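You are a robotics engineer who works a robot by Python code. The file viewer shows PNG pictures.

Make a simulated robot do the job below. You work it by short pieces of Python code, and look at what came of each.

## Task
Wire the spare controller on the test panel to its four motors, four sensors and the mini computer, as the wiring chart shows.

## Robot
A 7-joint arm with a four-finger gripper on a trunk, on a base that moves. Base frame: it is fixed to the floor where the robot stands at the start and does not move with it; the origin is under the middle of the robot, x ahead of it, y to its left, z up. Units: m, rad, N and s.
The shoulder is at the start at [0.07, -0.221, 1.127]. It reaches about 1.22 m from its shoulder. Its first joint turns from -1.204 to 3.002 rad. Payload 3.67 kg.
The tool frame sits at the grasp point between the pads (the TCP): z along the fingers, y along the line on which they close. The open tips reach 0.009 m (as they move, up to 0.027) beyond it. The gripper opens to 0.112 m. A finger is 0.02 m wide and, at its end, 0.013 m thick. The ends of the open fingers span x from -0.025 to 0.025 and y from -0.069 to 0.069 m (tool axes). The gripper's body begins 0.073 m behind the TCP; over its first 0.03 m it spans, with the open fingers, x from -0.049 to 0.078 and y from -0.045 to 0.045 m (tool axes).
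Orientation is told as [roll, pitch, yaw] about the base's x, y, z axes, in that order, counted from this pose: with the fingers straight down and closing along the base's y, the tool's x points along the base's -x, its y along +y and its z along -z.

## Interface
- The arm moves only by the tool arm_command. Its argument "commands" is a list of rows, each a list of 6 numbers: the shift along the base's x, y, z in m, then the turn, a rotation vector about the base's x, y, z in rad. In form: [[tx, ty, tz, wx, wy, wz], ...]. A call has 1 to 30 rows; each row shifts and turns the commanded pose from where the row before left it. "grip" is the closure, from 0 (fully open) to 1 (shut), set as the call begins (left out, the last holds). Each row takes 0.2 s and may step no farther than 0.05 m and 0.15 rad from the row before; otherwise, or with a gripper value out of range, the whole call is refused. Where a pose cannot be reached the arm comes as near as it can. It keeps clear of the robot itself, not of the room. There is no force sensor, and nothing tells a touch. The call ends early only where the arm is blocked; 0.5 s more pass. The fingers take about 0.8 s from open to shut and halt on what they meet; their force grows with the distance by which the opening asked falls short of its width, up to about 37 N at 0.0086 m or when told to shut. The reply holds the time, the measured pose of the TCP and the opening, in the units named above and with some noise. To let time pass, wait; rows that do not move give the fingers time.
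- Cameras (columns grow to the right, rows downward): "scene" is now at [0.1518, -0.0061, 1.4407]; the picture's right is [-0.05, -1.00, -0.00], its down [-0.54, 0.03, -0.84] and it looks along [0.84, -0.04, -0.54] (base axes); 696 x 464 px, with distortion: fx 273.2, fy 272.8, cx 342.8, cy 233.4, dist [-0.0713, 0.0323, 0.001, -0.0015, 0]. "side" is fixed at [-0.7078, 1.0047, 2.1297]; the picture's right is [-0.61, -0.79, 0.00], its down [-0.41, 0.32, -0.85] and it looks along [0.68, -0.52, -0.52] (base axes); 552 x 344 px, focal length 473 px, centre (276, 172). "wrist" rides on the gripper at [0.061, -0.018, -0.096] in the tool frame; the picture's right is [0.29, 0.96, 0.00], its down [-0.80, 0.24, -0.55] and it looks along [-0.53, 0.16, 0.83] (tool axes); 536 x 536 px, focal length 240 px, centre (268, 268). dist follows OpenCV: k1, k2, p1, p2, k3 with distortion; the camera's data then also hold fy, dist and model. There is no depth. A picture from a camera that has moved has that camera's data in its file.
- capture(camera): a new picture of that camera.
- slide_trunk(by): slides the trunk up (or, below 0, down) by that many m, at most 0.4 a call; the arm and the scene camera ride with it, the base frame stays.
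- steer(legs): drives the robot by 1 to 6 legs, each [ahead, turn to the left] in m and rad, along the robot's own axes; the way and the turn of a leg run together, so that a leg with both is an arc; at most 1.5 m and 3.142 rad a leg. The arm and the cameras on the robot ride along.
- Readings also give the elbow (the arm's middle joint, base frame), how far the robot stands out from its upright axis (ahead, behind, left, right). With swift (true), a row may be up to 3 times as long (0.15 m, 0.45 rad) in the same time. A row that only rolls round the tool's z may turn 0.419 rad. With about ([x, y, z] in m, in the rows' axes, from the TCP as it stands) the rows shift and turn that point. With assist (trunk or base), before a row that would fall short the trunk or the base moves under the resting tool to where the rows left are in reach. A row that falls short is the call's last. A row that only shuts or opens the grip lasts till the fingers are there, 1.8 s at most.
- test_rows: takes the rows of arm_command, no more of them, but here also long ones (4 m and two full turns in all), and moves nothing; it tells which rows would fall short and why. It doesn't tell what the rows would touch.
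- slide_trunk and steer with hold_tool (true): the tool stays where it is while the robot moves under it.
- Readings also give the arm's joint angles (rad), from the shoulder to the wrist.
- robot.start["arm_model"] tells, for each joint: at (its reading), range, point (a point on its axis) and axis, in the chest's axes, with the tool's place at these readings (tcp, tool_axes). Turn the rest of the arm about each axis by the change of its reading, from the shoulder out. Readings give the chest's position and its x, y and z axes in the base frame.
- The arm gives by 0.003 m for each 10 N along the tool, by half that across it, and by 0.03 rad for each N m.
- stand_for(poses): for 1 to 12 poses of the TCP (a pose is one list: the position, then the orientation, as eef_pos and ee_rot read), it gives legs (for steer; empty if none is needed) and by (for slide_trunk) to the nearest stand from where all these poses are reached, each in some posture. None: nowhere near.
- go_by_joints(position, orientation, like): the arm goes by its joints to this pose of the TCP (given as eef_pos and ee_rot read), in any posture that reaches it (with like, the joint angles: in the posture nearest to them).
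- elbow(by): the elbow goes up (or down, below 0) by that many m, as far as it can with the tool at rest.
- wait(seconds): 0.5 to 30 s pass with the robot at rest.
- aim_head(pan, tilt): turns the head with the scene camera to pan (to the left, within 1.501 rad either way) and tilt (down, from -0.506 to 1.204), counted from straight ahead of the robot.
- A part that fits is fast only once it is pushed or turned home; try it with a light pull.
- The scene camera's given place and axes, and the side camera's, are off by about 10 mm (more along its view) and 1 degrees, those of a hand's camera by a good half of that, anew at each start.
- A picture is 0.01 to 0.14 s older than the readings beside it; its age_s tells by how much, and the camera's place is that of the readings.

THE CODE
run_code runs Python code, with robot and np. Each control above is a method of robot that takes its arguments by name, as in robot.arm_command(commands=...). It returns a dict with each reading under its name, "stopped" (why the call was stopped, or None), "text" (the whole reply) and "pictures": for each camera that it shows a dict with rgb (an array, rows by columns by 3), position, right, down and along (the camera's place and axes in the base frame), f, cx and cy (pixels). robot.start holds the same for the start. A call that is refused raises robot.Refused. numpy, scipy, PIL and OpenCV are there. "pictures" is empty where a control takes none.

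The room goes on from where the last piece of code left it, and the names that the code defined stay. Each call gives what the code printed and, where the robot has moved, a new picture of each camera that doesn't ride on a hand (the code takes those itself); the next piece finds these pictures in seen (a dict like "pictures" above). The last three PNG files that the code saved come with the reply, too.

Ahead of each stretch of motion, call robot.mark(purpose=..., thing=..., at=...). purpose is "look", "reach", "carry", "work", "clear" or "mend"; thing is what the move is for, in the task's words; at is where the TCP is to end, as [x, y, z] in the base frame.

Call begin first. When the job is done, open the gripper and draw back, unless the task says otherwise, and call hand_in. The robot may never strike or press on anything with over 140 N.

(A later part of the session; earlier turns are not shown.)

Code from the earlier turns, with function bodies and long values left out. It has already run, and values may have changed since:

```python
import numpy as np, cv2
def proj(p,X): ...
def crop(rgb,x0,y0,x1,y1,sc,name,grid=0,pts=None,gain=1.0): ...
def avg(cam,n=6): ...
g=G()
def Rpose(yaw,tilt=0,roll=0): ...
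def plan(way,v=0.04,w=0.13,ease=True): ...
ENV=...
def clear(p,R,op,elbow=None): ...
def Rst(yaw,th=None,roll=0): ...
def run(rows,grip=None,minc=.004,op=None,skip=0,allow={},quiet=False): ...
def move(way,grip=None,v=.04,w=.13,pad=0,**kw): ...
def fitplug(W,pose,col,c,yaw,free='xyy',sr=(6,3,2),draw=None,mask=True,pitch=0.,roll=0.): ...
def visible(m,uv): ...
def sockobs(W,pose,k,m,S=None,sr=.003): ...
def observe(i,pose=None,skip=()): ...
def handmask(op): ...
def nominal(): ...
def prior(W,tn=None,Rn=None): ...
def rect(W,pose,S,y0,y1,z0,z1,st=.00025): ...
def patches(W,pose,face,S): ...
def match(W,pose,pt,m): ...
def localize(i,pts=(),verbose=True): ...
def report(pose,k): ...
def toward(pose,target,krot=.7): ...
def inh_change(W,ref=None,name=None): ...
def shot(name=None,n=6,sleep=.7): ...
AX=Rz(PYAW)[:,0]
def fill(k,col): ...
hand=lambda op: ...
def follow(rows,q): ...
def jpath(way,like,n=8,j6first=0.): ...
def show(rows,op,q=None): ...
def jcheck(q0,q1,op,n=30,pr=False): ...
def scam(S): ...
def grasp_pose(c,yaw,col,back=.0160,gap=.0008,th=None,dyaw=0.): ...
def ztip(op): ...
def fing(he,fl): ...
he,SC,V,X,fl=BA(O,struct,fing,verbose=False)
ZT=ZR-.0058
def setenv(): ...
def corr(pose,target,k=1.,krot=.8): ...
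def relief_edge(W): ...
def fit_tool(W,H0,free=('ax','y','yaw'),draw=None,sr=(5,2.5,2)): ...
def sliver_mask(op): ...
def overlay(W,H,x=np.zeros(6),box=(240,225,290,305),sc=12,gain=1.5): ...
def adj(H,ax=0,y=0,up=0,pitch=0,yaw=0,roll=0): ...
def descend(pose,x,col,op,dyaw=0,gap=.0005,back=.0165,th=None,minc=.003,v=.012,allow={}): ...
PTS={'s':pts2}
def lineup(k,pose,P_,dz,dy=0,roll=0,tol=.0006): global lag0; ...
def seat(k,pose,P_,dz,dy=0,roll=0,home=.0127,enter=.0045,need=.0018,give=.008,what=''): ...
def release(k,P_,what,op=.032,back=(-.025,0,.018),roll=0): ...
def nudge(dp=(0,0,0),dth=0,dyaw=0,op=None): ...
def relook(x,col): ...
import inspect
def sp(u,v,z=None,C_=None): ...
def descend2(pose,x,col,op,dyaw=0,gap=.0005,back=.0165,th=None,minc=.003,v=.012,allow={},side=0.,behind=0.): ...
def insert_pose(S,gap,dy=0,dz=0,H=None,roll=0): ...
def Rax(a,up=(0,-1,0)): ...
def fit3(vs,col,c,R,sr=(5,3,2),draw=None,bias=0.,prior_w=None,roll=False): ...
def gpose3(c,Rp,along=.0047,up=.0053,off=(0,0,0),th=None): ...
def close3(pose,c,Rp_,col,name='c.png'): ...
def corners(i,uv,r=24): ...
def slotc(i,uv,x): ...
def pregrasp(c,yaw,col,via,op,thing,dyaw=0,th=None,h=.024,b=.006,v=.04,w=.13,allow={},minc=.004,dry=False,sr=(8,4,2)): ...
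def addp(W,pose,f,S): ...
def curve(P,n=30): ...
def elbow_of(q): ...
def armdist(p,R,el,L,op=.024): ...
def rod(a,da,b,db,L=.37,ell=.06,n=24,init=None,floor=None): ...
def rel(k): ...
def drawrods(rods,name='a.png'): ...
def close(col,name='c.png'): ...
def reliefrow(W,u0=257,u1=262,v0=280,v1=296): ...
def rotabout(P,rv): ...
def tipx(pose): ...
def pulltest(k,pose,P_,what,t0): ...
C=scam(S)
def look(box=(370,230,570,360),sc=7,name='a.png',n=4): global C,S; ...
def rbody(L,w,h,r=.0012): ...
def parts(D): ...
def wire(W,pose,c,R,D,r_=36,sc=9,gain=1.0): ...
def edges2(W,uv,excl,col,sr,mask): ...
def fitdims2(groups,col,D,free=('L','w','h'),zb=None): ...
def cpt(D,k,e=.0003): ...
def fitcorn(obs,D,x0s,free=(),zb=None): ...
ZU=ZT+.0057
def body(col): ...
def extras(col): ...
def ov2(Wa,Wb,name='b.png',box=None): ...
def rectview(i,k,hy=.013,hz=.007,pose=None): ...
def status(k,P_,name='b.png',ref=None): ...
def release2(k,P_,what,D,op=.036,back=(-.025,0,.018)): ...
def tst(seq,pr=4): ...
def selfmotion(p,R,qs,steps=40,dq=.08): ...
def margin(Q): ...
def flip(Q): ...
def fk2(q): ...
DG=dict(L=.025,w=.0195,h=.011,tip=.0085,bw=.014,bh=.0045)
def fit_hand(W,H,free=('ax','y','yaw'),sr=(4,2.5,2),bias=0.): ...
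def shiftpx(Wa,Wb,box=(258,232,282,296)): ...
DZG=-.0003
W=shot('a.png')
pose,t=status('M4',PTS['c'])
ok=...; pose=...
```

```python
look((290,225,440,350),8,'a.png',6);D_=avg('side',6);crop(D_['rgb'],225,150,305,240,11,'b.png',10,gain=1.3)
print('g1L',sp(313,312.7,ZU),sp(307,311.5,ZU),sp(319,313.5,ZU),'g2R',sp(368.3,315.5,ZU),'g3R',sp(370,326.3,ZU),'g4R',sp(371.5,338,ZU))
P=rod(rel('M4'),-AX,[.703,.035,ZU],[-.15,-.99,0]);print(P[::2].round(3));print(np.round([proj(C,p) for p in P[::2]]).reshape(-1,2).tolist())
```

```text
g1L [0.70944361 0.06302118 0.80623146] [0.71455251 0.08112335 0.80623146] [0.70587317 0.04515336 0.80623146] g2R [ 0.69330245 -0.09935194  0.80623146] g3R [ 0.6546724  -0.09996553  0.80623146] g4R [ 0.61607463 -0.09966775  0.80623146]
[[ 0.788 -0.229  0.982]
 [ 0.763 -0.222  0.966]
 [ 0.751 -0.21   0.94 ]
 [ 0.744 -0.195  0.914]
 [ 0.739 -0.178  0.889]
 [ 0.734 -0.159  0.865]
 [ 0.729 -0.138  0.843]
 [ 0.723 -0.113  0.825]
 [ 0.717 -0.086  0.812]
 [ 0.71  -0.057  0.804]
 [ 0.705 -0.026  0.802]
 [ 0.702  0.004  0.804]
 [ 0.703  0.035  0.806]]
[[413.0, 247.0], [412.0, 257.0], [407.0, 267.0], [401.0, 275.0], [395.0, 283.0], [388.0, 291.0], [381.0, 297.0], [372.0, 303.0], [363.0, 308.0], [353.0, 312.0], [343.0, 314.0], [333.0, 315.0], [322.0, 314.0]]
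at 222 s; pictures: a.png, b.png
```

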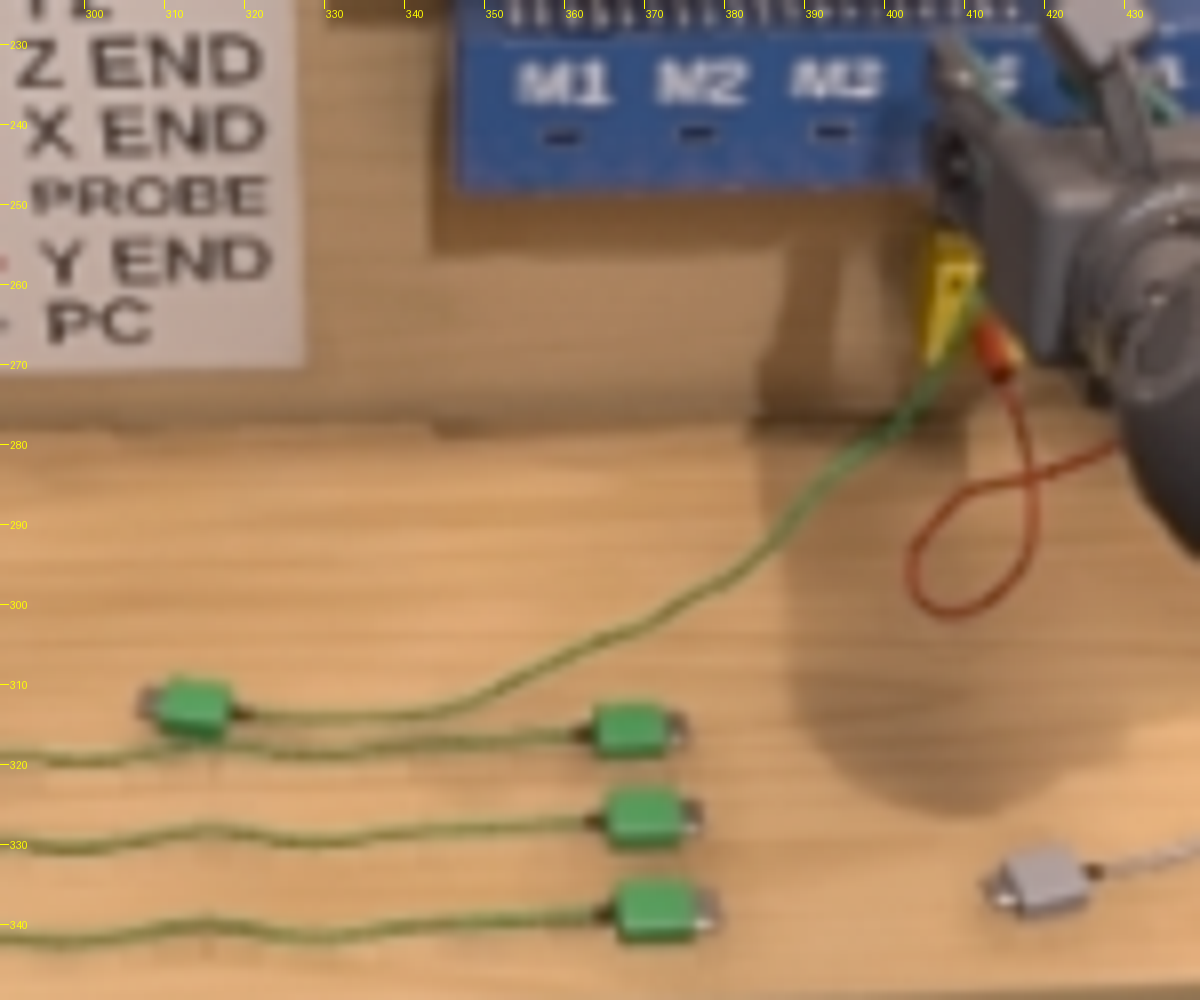

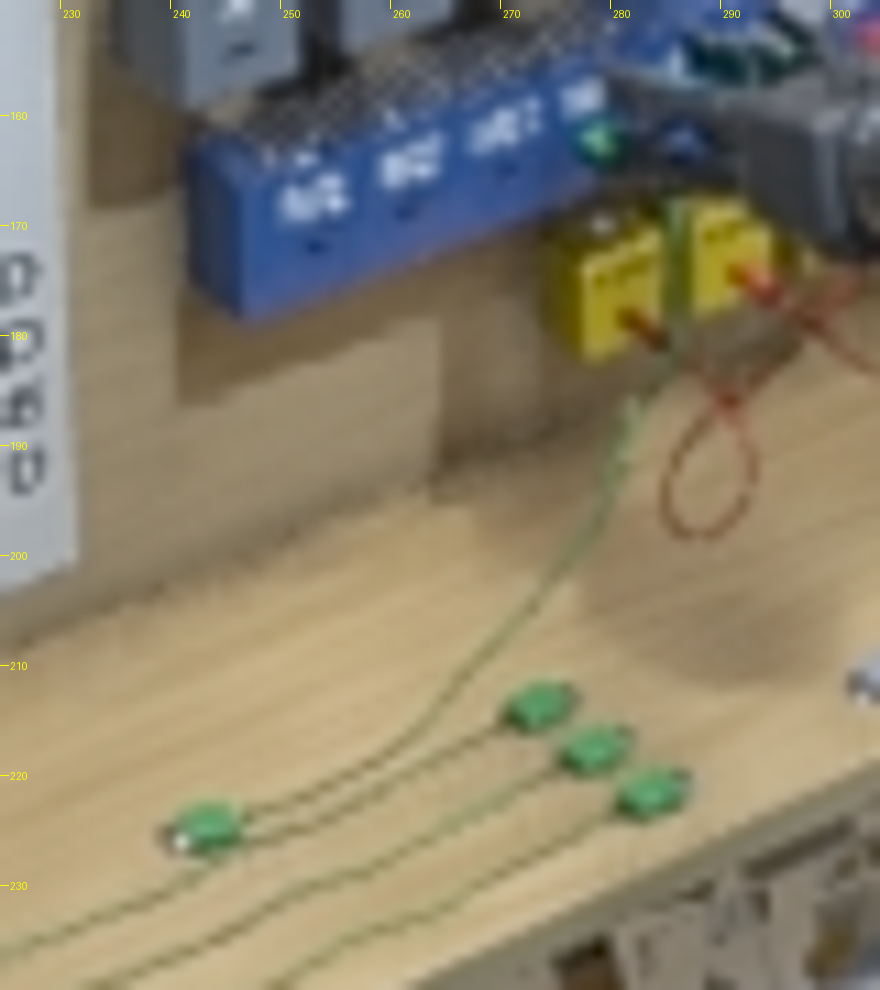

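```python
X['X']=X['Y1']+(X['Y1']-X['Y2']);print(X['X'])
for nm,(p,R),qs in [(k,(X[k]+[-.031,0,.021],Rpose(0,0)),[2.5,.2,.3,1.7,1.7,1.4,2.9]) for k in('PC','Z','Y2','Y1','X')]+[(f'L{c_}',(np.array(c_+[.828]),Rpose(yw,0)),[2,0,.5,1.5,2.3,.8,2.5]) for c_,yw in(([.70,.14],90),([.665,.19],95),([.705,.045],80),([.63,-.26],108))]:
    Q=selfmotion(p,R,qs,30)
    for br,QQ in(('P',Q),('N',flip(Q))):
        mg=margin(QQ);i=mg.argmax();print(nm,br,'best',mg[i].round(2),'n ok',(mg>.02).sum(),QQ[i].round(2),elbow_of(QQ[i]).round(2))
```

```text
[ 0.80911828 -0.03492578  1.09680291]
PC P best -0.04 n ok 0 [ 2.61  0.33 -0.07  1.49  2.86  1.1   3.04] [ 0.35 -0.39  1.54]
PC N best 0.55 n ok 58 [ 2.42  0.84  0.68  1.49 -1.03 -1.45  0.37] [ 0.33 -0.59  1.39]
Z P best -0.17 n ok 0 [2.64 0.1  0.   1.63 3.03 1.01 3.15] [ 0.35 -0.28  1.57]
Z N best 0.6 n ok 56 [ 2.36  0.7   0.82  1.63 -1.   -1.39  0.65] [ 0.38 -0.54  1.41]
Y2 P best -0.22 n ok 0 [2.64 0.02 0.07 1.63 3.09 1.01 3.22] [ 0.35 -0.23  1.57]
Y2 N best 0.63 n ok 53 [ 2.34  0.6   0.87  1.63 -0.96 -1.36  0.74] [ 0.41 -0.49  1.42]
Y1 P best -0.29 n ok 0 [ 2.63 -0.07  0.13  1.61  3.14  1.02  3.29] [ 0.36 -0.18  1.57]
Y1 N best 0.66 n ok 50 [ 2.31  0.49  0.91  1.61 -0.93 -1.34  0.82] [ 0.44 -0.44  1.43]
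X P best -0.35 n ok 0 [ 2.62 -0.17  0.18  1.56  3.2   1.04  3.36] [ 0.36 -0.13  1.56]
X N best 0.68 n ok 46 [ 2.28  0.38  0.96  1.56 -0.9  -1.33  0.89] [ 0.46 -0.39  1.44]
L[0.7, 0.14] P best 0.31 n ok 39 [ 2.13 -0.07  0.69  1.66  2.32  0.76  2.69] [ 0.52 -0.16  1.38]
L[0.7, 0.14] N best 0.65 n ok 43 [ 1.66  0.25  1.31  1.66 -1.51 -1.33 -0.18] [ 0.58 -0.31  1.17]
L[0.665, 0.19] P best 0.27 n ok 39 [ 2.12 -0.11  0.76  1.67  2.26  0.79  2.73] [ 0.52 -0.14  1.38]
L[0.665, 0.19] N best 0.58 n ok 41 [ 1.57  0.18  1.42  1.67 -1.59 -1.42 -0.17] [ 0.59 -0.28  1.12]
L[0.705, 0.045] P best 0.34 n ok 17 [ 2.23 -0.04  0.51  1.77  2.48  0.63  2.66] [ 0.5  -0.19  1.42]
L[0.705, 0.045] N best 0.75 n ok 48 [ 1.77  0.38  1.17  1.77 -1.45 -1.22 -0.07] [ 0.56 -0.39  1.21]
L[0.63, -0.26] P best 0.42 n ok 46 [1.4  1.05 1.62 2.09 1.44 1.52 2.3 ] [ 0.36 -0.66  1.08]
L[0.63, -0.26] N best 0.42 n ok 61 [ 1.4   1.05  1.62  2.09 -1.7  -1.52 -0.85] [ 0.36 -0.66  1.08]
at 222 s; pictures: none, as the robot has not moved
```

```python
def addlead(nm,P):
    for k in [k for k in ENV if k.startswith(nm)]: del ENV[k]
    for i in range(0,len(P)-2,3):
        Q=P[i:i+4];lo,hi=Q.min(0)-.0015,Q.max(0)+.0015
        if hi[2]>ZT+.012: ENV[f'{nm}_{i}']=(lo[0],hi[0],lo[1],hi[1],lo[2],hi[2])
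addlead('l4',P+[0,.008,0]);ENV['og1L']=(.697,.723,.042,.085,ZT,ZT+.0112);ENV['loopX']=(.735,.80,-.29,-.205,.80,.90)
for k,x_ in(('g2R',.6928),('g3R',.6542),('g4R',.6156)): ENV['o'+k]=(x_-.0098,x_+.0098,-.112,-.0865,ZT,ZT+.0112)
class Soft(dict):
    def get(s,k,d=None):
        if k in s: return s[k]
        return -.02 if k[1][:1]=='l' else d
AL=Soft({('finger','table'):-.003,('finger','og2R'):0,('finger','og3R'):0,('finger','og4R'):0})
_d2=inspect.getsource(descend2).replace("a={('finger','table'):-.002};a.update(allow)","a=Soft({('finger','table'):-.002});a.update(allow)");exec(_d2)
cg=np.array([.6928,-.0993,ZU]);yg=np.radians(-90)
pg,Rg=grasp_pose(cg,yg,'g',back=.017,gap=.0005);print([(round(d*1e3,1),a,b_) for d,a,b_ in clear(pg,Rg,.026,np.array([.54,-.11,1.33]))[:7]])
pp=pg+[-.005,.004,.017]
way=[(g.p+[-.05,.02,.0],Rst(-12,70)),(np.array([.668,-.125,.965]),Rst(-55,62)),(pp+[-.012,.003,.035],Rst(-86,70)),(pp,Rg)]
rows=plan(way,.04,.125);show(rows,.034,np.array(g.last['joint angles']))
```

```text
[(np.float64(-5.5), 'finger', 'l4_15'), (np.float64(-3.7), 'knuckle', 'l4_15'), (np.float64(-0.6), 'finger', 'l4_12'), (np.float64(0.4), 'finger', 'table'), (np.float64(2.8), 'finger', 'og3R'), (np.float64(3.2), 'finger', 'og2R'), (np.float64(6.5), 'box', 'og1L')]
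15 every row is in reach [(('finger', 'l4_15'), -2, 15), (('finger', 'l4_12'), 0, 15), (('finger', 'og3R'), 6, 15)]
[[ 2.52  0.41  0.27  2.34  0.22  1.11  2.59  0.  ]
 [ 2.51  0.23  0.44  2.37  0.77  1.28  2.64  0.  ]
 [ 2.4   0.1   0.58  2.24  1.22  1.42  2.71  0.  ]
 [ 2.27 -0.02  0.63  2.02  1.56  1.58  2.78  0.  ]
 [ 2.1  -0.14  0.61  1.75  1.82  1.75  2.89  0.  ]]
at 222 s; pictures: scene, side
```

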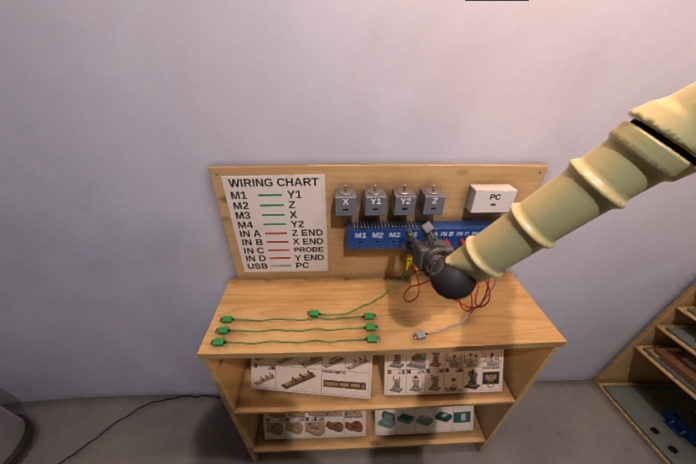

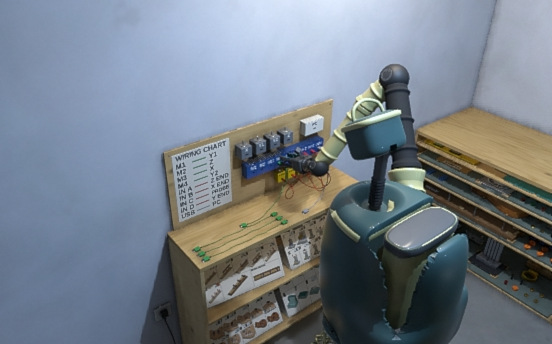

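```python
robot.mark(purpose='reach',thing='right plug of the second green lead',at=pg.tolist())
r=run(rows,grip=1-.026/.112,allow=AL)
W=shot('a.png',sleep=.4);pose=prior(W)
x,inf=fitplug(W,pose,'g',cg,yg,'xyy',sr=(5,3,2),draw='b.png');print(x[:3],np.degrees(x[3]),inf)
```

```text
clear [('finger/l4_15', -1.7, 15), ('finger/l4_12', 0.4, 15), ('finger/og3R', 6.2, 15)] rows 15
t 225.3 pos [ 0.6861 -0.074   0.8506] err [-1.7 -0.8  1.1] rot [0.73 0.74 0.69] open 0.0258 ('q', [1.997, -0.194, 0.529, 1.623, 1.892, 1.773, 2.896], 'el', [0.545, -0.1031, 1.3076], 'ch', [-0.0009, 0.0003, 1.1316])
view 121 nu 1 diff [8.9, 1.0, 3.8, 2.3]
[ 0.69363648 -0.09806018  0.80623146] -89.88864831314282 {'n': 48, 'rms': 0.47345729545686965, 'bias': 0.0354802935052021, 'uv': array([245.34300954, 270.56993684])}
at 225 s; pictures: scene, side, a.png, b.png
```

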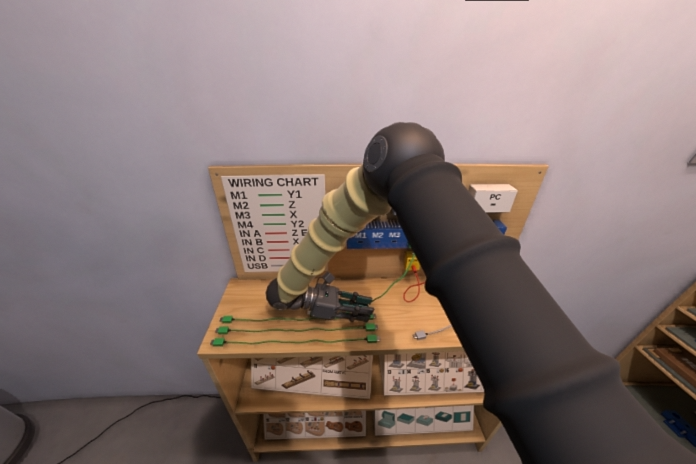

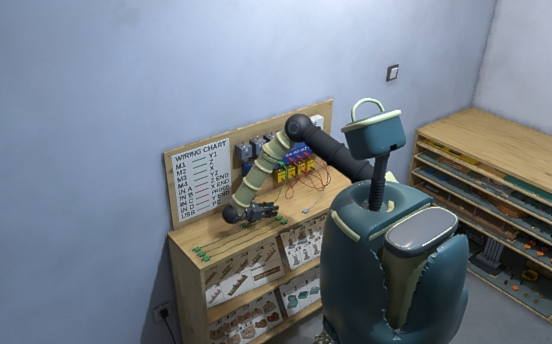

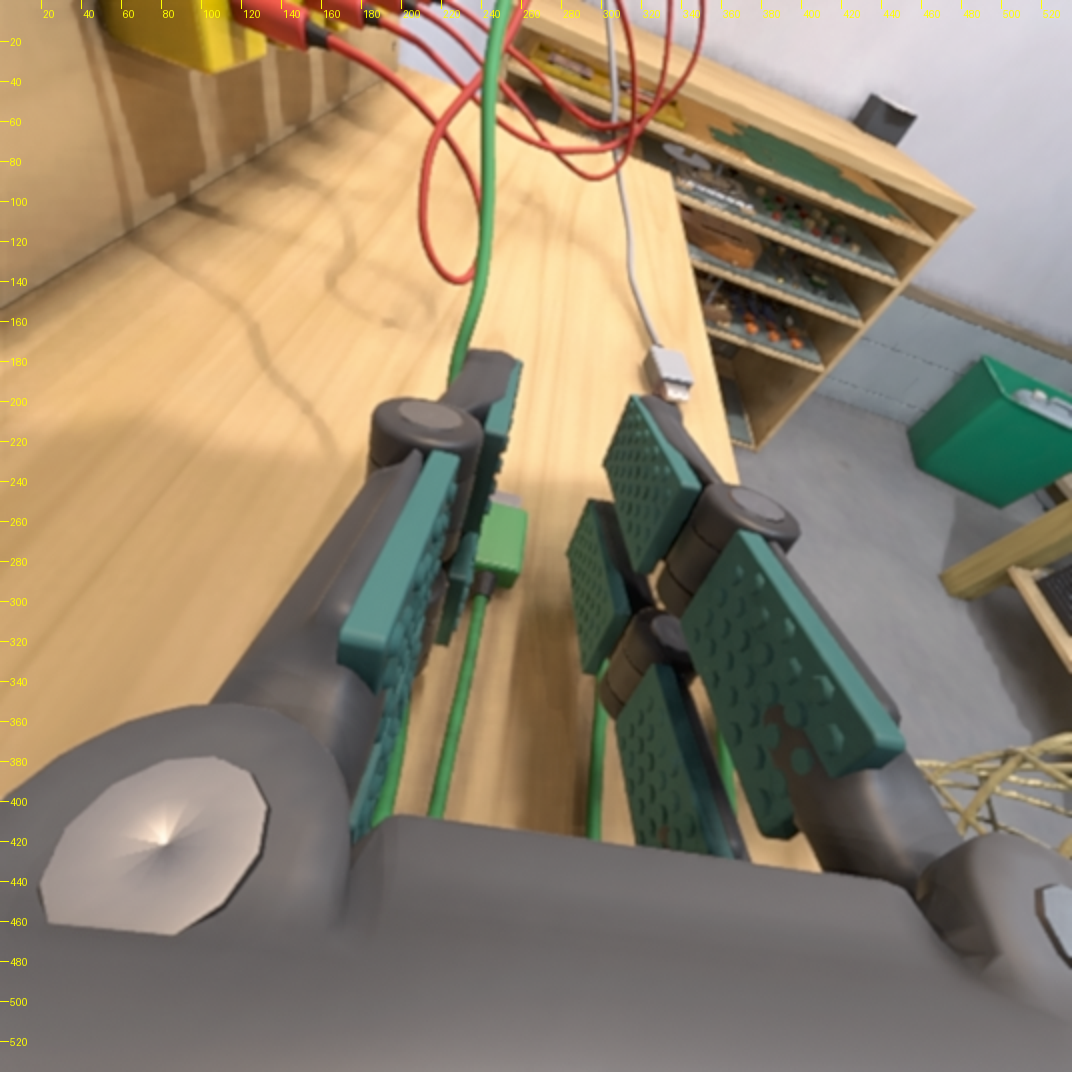

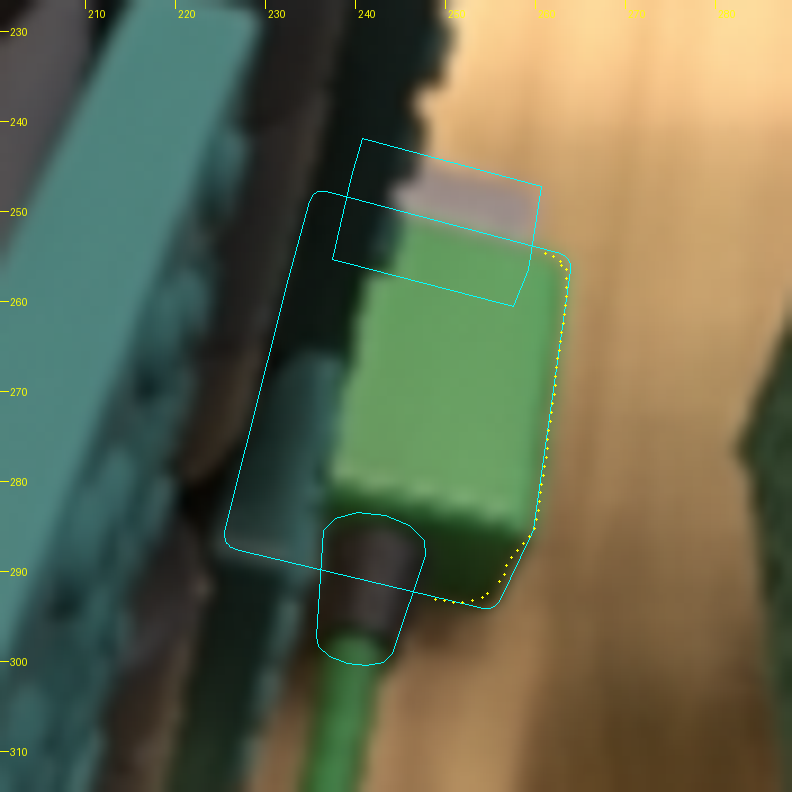

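```python
_d2=_d2.replace("behind=0.):","behind=0.,mf=(1,1,.25)):").replace("[.9,.9,.55]","np.array(mf)").replace("W=shot()","W=shot(sleep=.4)");exec(_d2)
pose,xg,d,dy_=descend2(pose,x,'g',.026,back=.0172,allow=AL,minc=.002,v=.01)
```

```text
clear [('knuckle/l4_15', -5.7, 4), ('finger/l4_15', -4.2, 2), ('finger/l4_12', -3.2, 2)] rows 4
t 226.4 pos [ 0.6948 -0.0757  0.8323] err [-0.5 -0.4  0.1] rot [0.69 0.85 0.4 ] open 0.0258 ('q', [1.958, -0.204, 0.506, 1.58, 1.887, 1.775, 2.897], 'el', [0.5508, -0.1004, 1.2907], 'ch', [-0.0007, 0.0004, 1.1315])
view 122 nu 1 diff [14.7, 3.2, 5.5, 11.4]
pose-target [ 0.8  0.1 -0.2] [ 0.12  0.23 -0.12]
centre from apex (along, side, up) mm [ 5.05 -1.26  5.48] dyaw 0.3 free z 0.21 n 44 rms 0.46
at 226 s; pictures: scene, side, b.png
```

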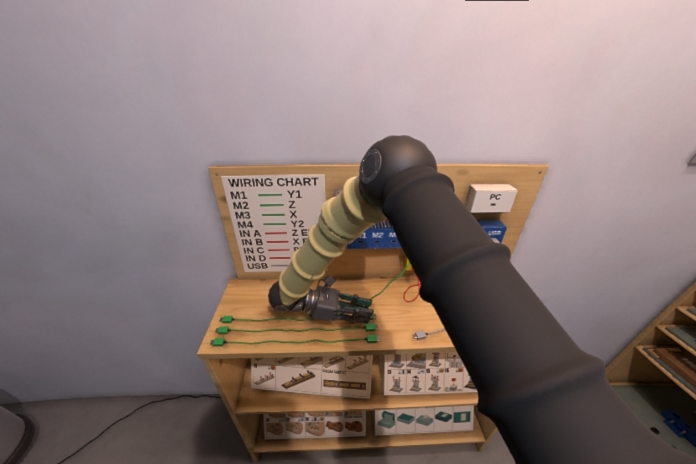

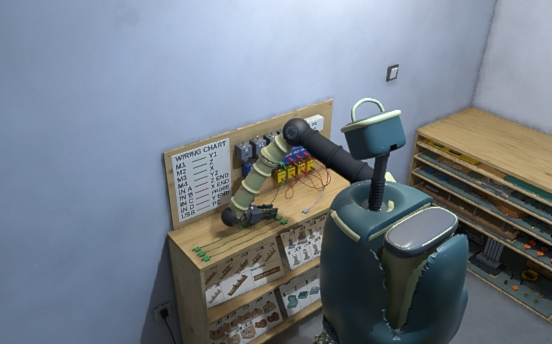

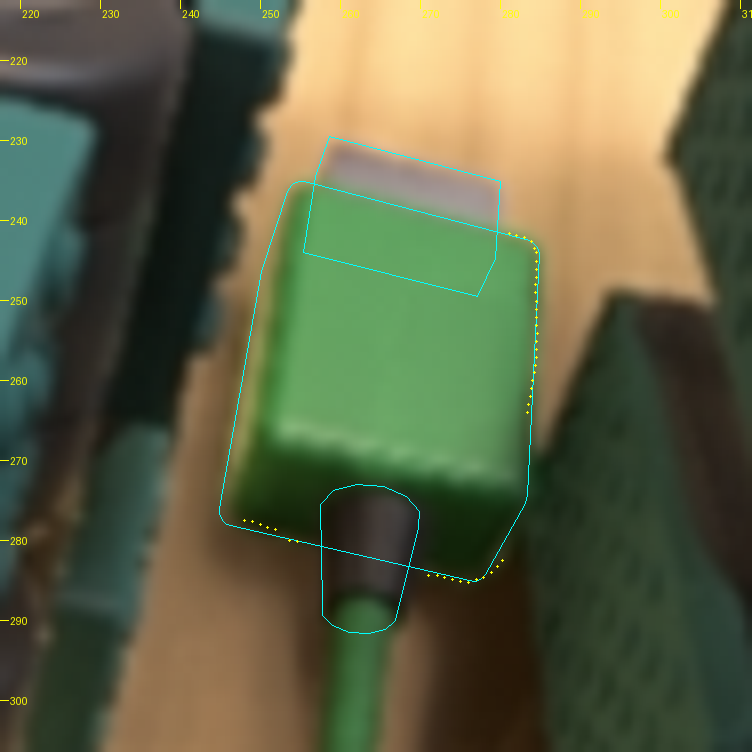

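```python
close('g');sh=shiftpx(g.views[g.pre[0]],g.ref);print('shift px',sh)
g.H=fit_hand(g.ref,g.H);del ENV['og2R']
pi,Ri=insert_pose(X['M1'],.025,dz=DZG)
way=[(g.p+[-.003,.003,.035],g.R),(np.array([.705,-.066,.94]),Rst(-68,65)),(np.array([.722,-.072,1.003]),Rst(-26,69)),(pi,Ri)]
rows=plan(way,.035,.125);show(rows,.02,np.array(g.last['joint angles']))
if abs(g.last['opening']-.02)<.001:
    robot.mark(purpose='carry',thing='green plug to M1',at=insert_pose(X['M1'],.003)[0].tolist())
    r=run(rows,allow=AL)
    W=shot('a.png',sleep=.4);pose=localize(len(g.views)-1,PTS['c']);report(pose,'M1');ov2(g.ref,W);look((190,230,540,360),4,'c.png')
```

```text
t 227.0 pos [ 0.6951 -0.0759  0.8321] err [-0.2 -0.6 -0.1] rot [0.69 0.85 0.4 ] open 0.0199 
view 123 nu 1 diff [10.4, 7.6, 8.2, 0.9]
dz of second reading -0.18 H vs ref [0.1  0.   0.02]
shift px [ 0.16 -0.39]
in hand {'ax': np.float64(-0.03), 'y': np.float64(0.28), 'yaw': np.float64(-0.21)} n 27 from apex [5.02 0.3  5.57]
15 every row is in reach [(('finger', 'l4_15'), -5, 1), (('knuckle', 'l4_15'), -2, 1), (('finger', 'l4_12'), 0, 1)]
[[ 2.   -0.2   0.52  1.6   1.9   1.79  2.9   0.  ]
 [ 2.18 -0.13  0.61  1.8   1.72  1.65  2.77  0.  ]
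 [ 2.31 -0.08  0.63  1.99  1.44  1.5   2.69  0.  ]
 [ 2.41 -0.01  0.59  2.15  1.09  1.35  2.65  0.  ]
 [ 2.43  0.08  0.49  2.25  0.62  1.23  2.67  0.  ]]
clear [('finger/l4_15', -4.7, 1), ('knuckle/l4_15', -2.3, 1), ('finger/l4_12', 0.5, 1)] rows 15
t 230.5 pos [ 0.7509 -0.0799  1.0041] err [-1.7 -0.4 -3.1] rot [-0.96  0.6   0.79] open 0.0199 ('q', [2.407, 0.175, 0.445, 2.262, 0.354, 1.166, 2.628], 'el', [0.4382, -0.2954, 1.4913], 'ch', [-0.0006, -0.0002, 1.1311])
view 124 nu 1 diff [2.2, 5.7, 6.2, 7.8]
loc ['M3'] 6 patches; shift [-0.91 -0.93  0.72] [-0.05 -0.03 -0.01] rms px 0.14
tip vs M1 mm [-27.63  -0.43  -2.38] deg [-0.93  0.12  0.66]
at 231 s; pictures: scene, side, a.png, b.png, c.png
```

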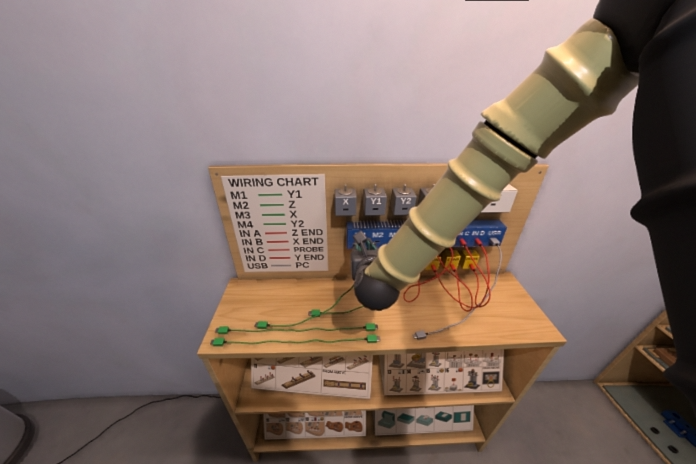

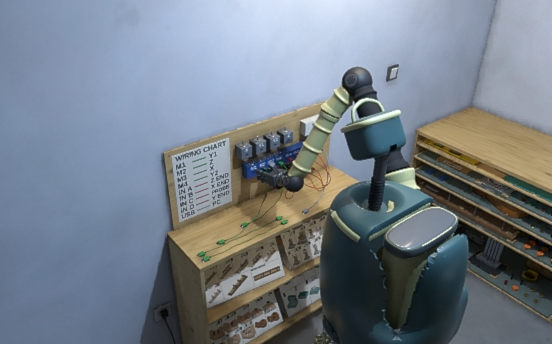

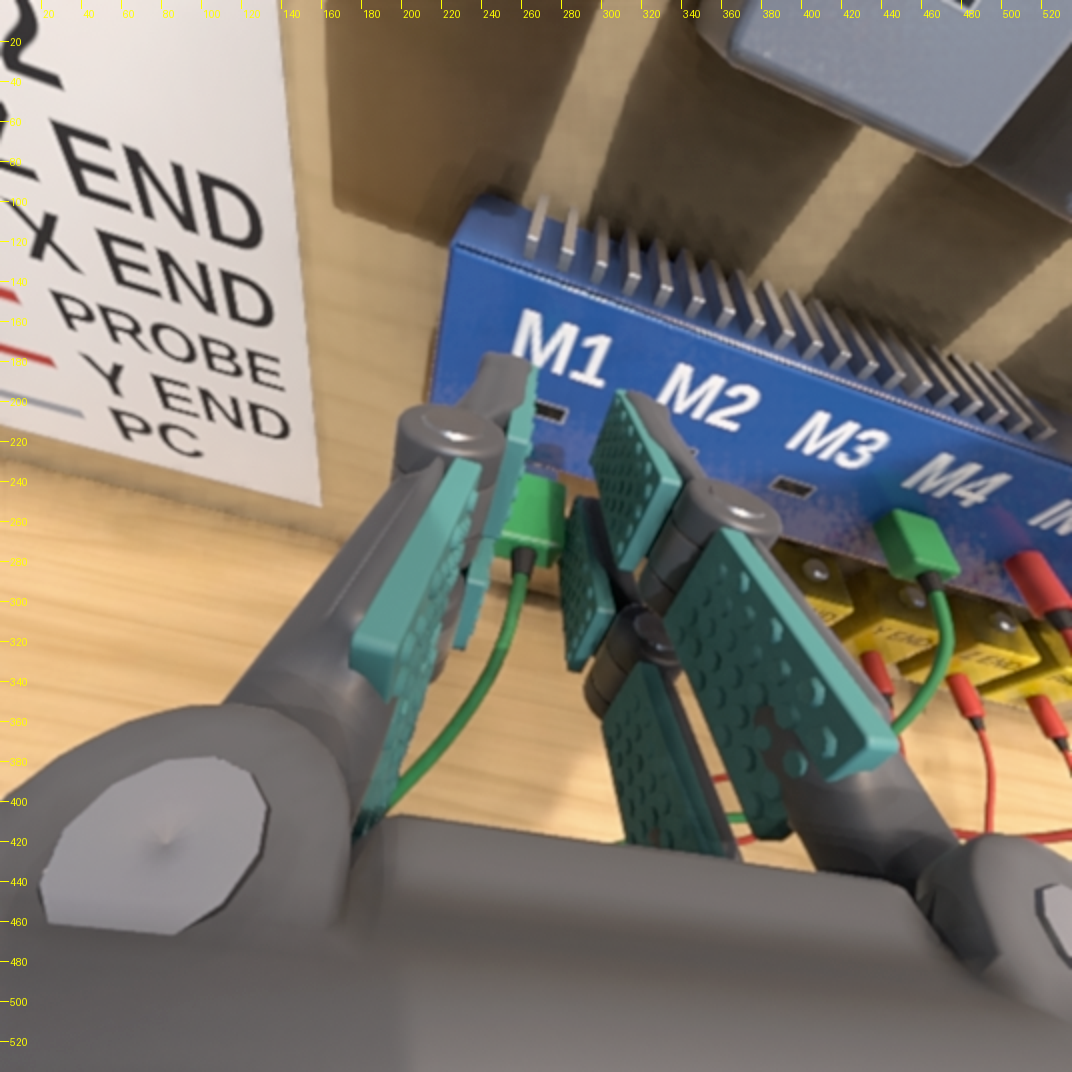

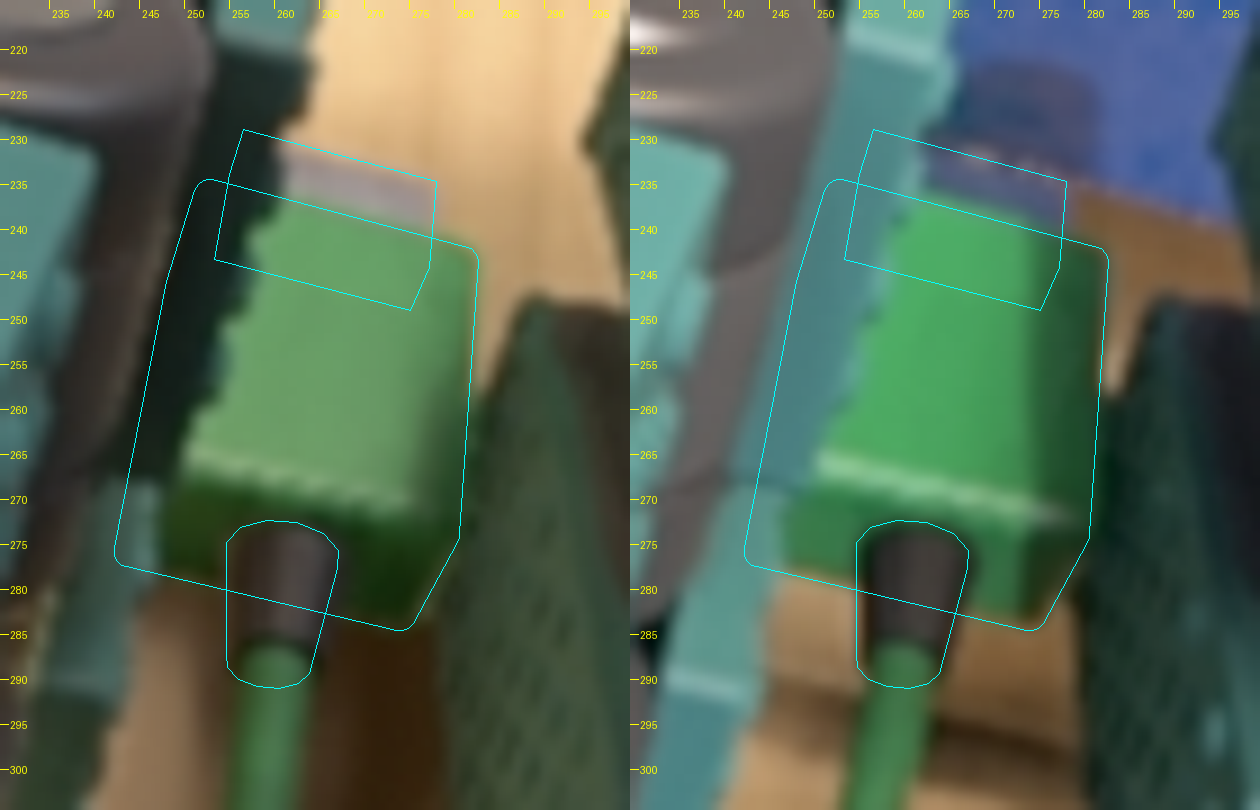

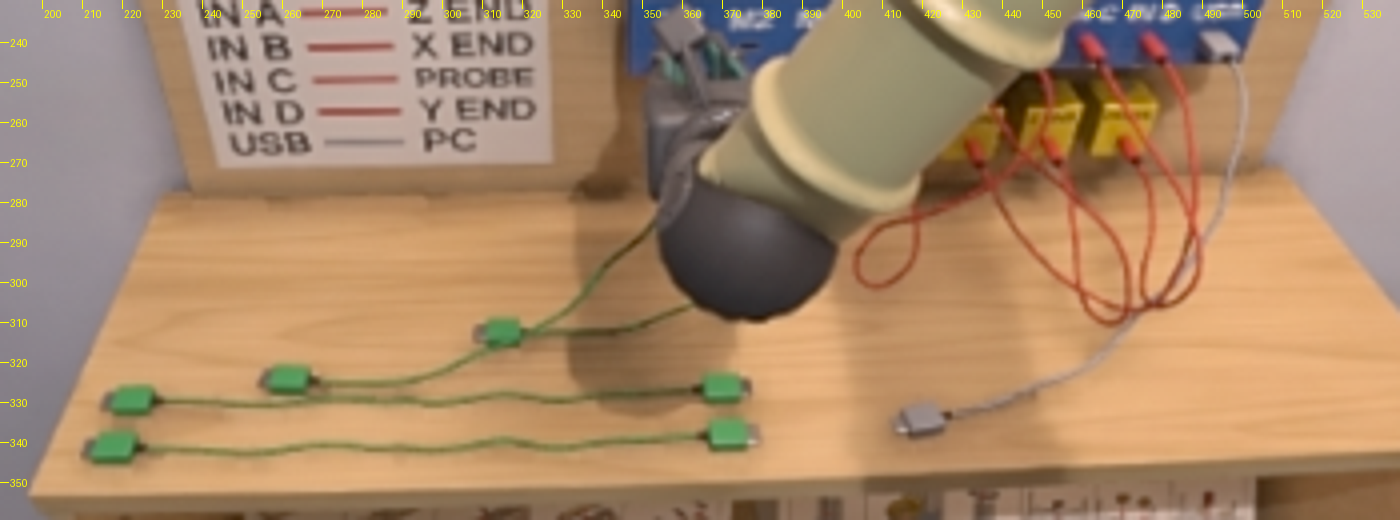

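```python
import inspect
addp(W,pose,'c',X['C'])
robot.mark(purpose='carry',thing='green lead plug to the M1 socket',at=insert_pose(X['M1'],.003,dz=DZG)[0].tolist())
pose=lineup('M1',pose,PTS['c'],DZG,tol=.0003)
pose,ok=seat('M1',pose,PTS['c'],DZG,home=.008,enter=.005,need=.001,give=.008,what='the M1 socket')
print(ok)
```

```text
c 17
t 231.8 pos [ 0.7763 -0.08    1.008 ] err [-0.7 -0.9 -1. ] rot [-0.55  0.88  1.04] open 0.0199 
view 125 nu 1 diff [8.6, 1.0, 0.9, 3.7]
loc [] 3 patches; shift [-0.36  0.1  -0.07] [-0.02  0.   -0.  ] rms px 0.09
tip vs M1 mm [-2.13  0.38  0.54] deg [0.16 0.03 0.48]
t 232.1 pos [ 0.7754 -0.0799  1.0097] err [-0.6 -0.7  1.7] rot [-0.97  0.67  0.87] open 0.0199 
view 126 nu 1 diff [3.2, 8.2, 3.6, 0.8]
loc [] 4 patches; shift [-0.42 -0.13 -0.44] [-0.01  0.    0.  ] rms px 0.09
tip vs M1 mm [-3.28 -0.26  0.65] deg [-0.35 -0.43  0.09]
t 232.7 pos [ 0.7764 -0.0791  1.0054] err [ 0.1 -0.1 -1.6] rot [-0.68  0.65  1.02] open 0.0199 
view 127 nu 1 diff [2.3, 13.8, 5.4, 3.5]
loc [] 3 patches; shift [-0.91 -0.34  0.28] [-0.02 -0.   -0.02] rms px 0.09
tip vs M1 mm [-2.83  0.31 -1.04] deg [ 0.15 -0.48  0.02]
t 233.6 pos [ 0.7812 -0.0788  1.0073] err [-2.9  0.5 -0.5] rot [-0.72  0.76  1.03] open 0.0199 
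view 128 nu 1 diff [10.6, 8.1, 7.7, 10.7]
loc [] 3 patches; shift [-1.01 -0.47 -0.14] [-0.01  0.   -0.01] rms px 0.05
tip vs M1 mm [2.05 0.16 0.16] deg [ 0.04 -0.22  0.12]
give [ 2.8 -0.2 -0.7]
t 234.6 pos [ 0.7865 -0.0813  1.0077] err [-8.6 -1.9 -0.1] rot [-0.67  1.22  1.02] open 0.0199 
view 129 nu 1 diff [6.6, 7.0, 7.9, 3.1]
loc [] 3 patches; shift [0.06 0.7  0.27] [-0.02 -0.   -0.  ] rms px 0.1
tip vs M1 mm [ 8.01 -0.32 -0.2 ] deg [0.09 0.24 0.11]
give [ 7.7  0.3 -0.6]
t 235.4 pos [ 0.7853 -0.0785  1.0075] err [ 0.3  0.8 -0.3] rot [-0.69  0.48  1.02] open 0.0199 
view 130 nu 1 diff [1.0, 1.4, 5.4, 9.9]
loc [] 3 patches; shift [ 0.04 -0.09 -0.15] [0.   0.   0.01] rms px 0.03
tip vs M1 mm [7.5  0.26 0.17] deg [ 0.06 -0.57  0.1 ]
give [-1.6 -0.2 -0.4]
True
at 235 s; pictures: scene, side, b.png
```

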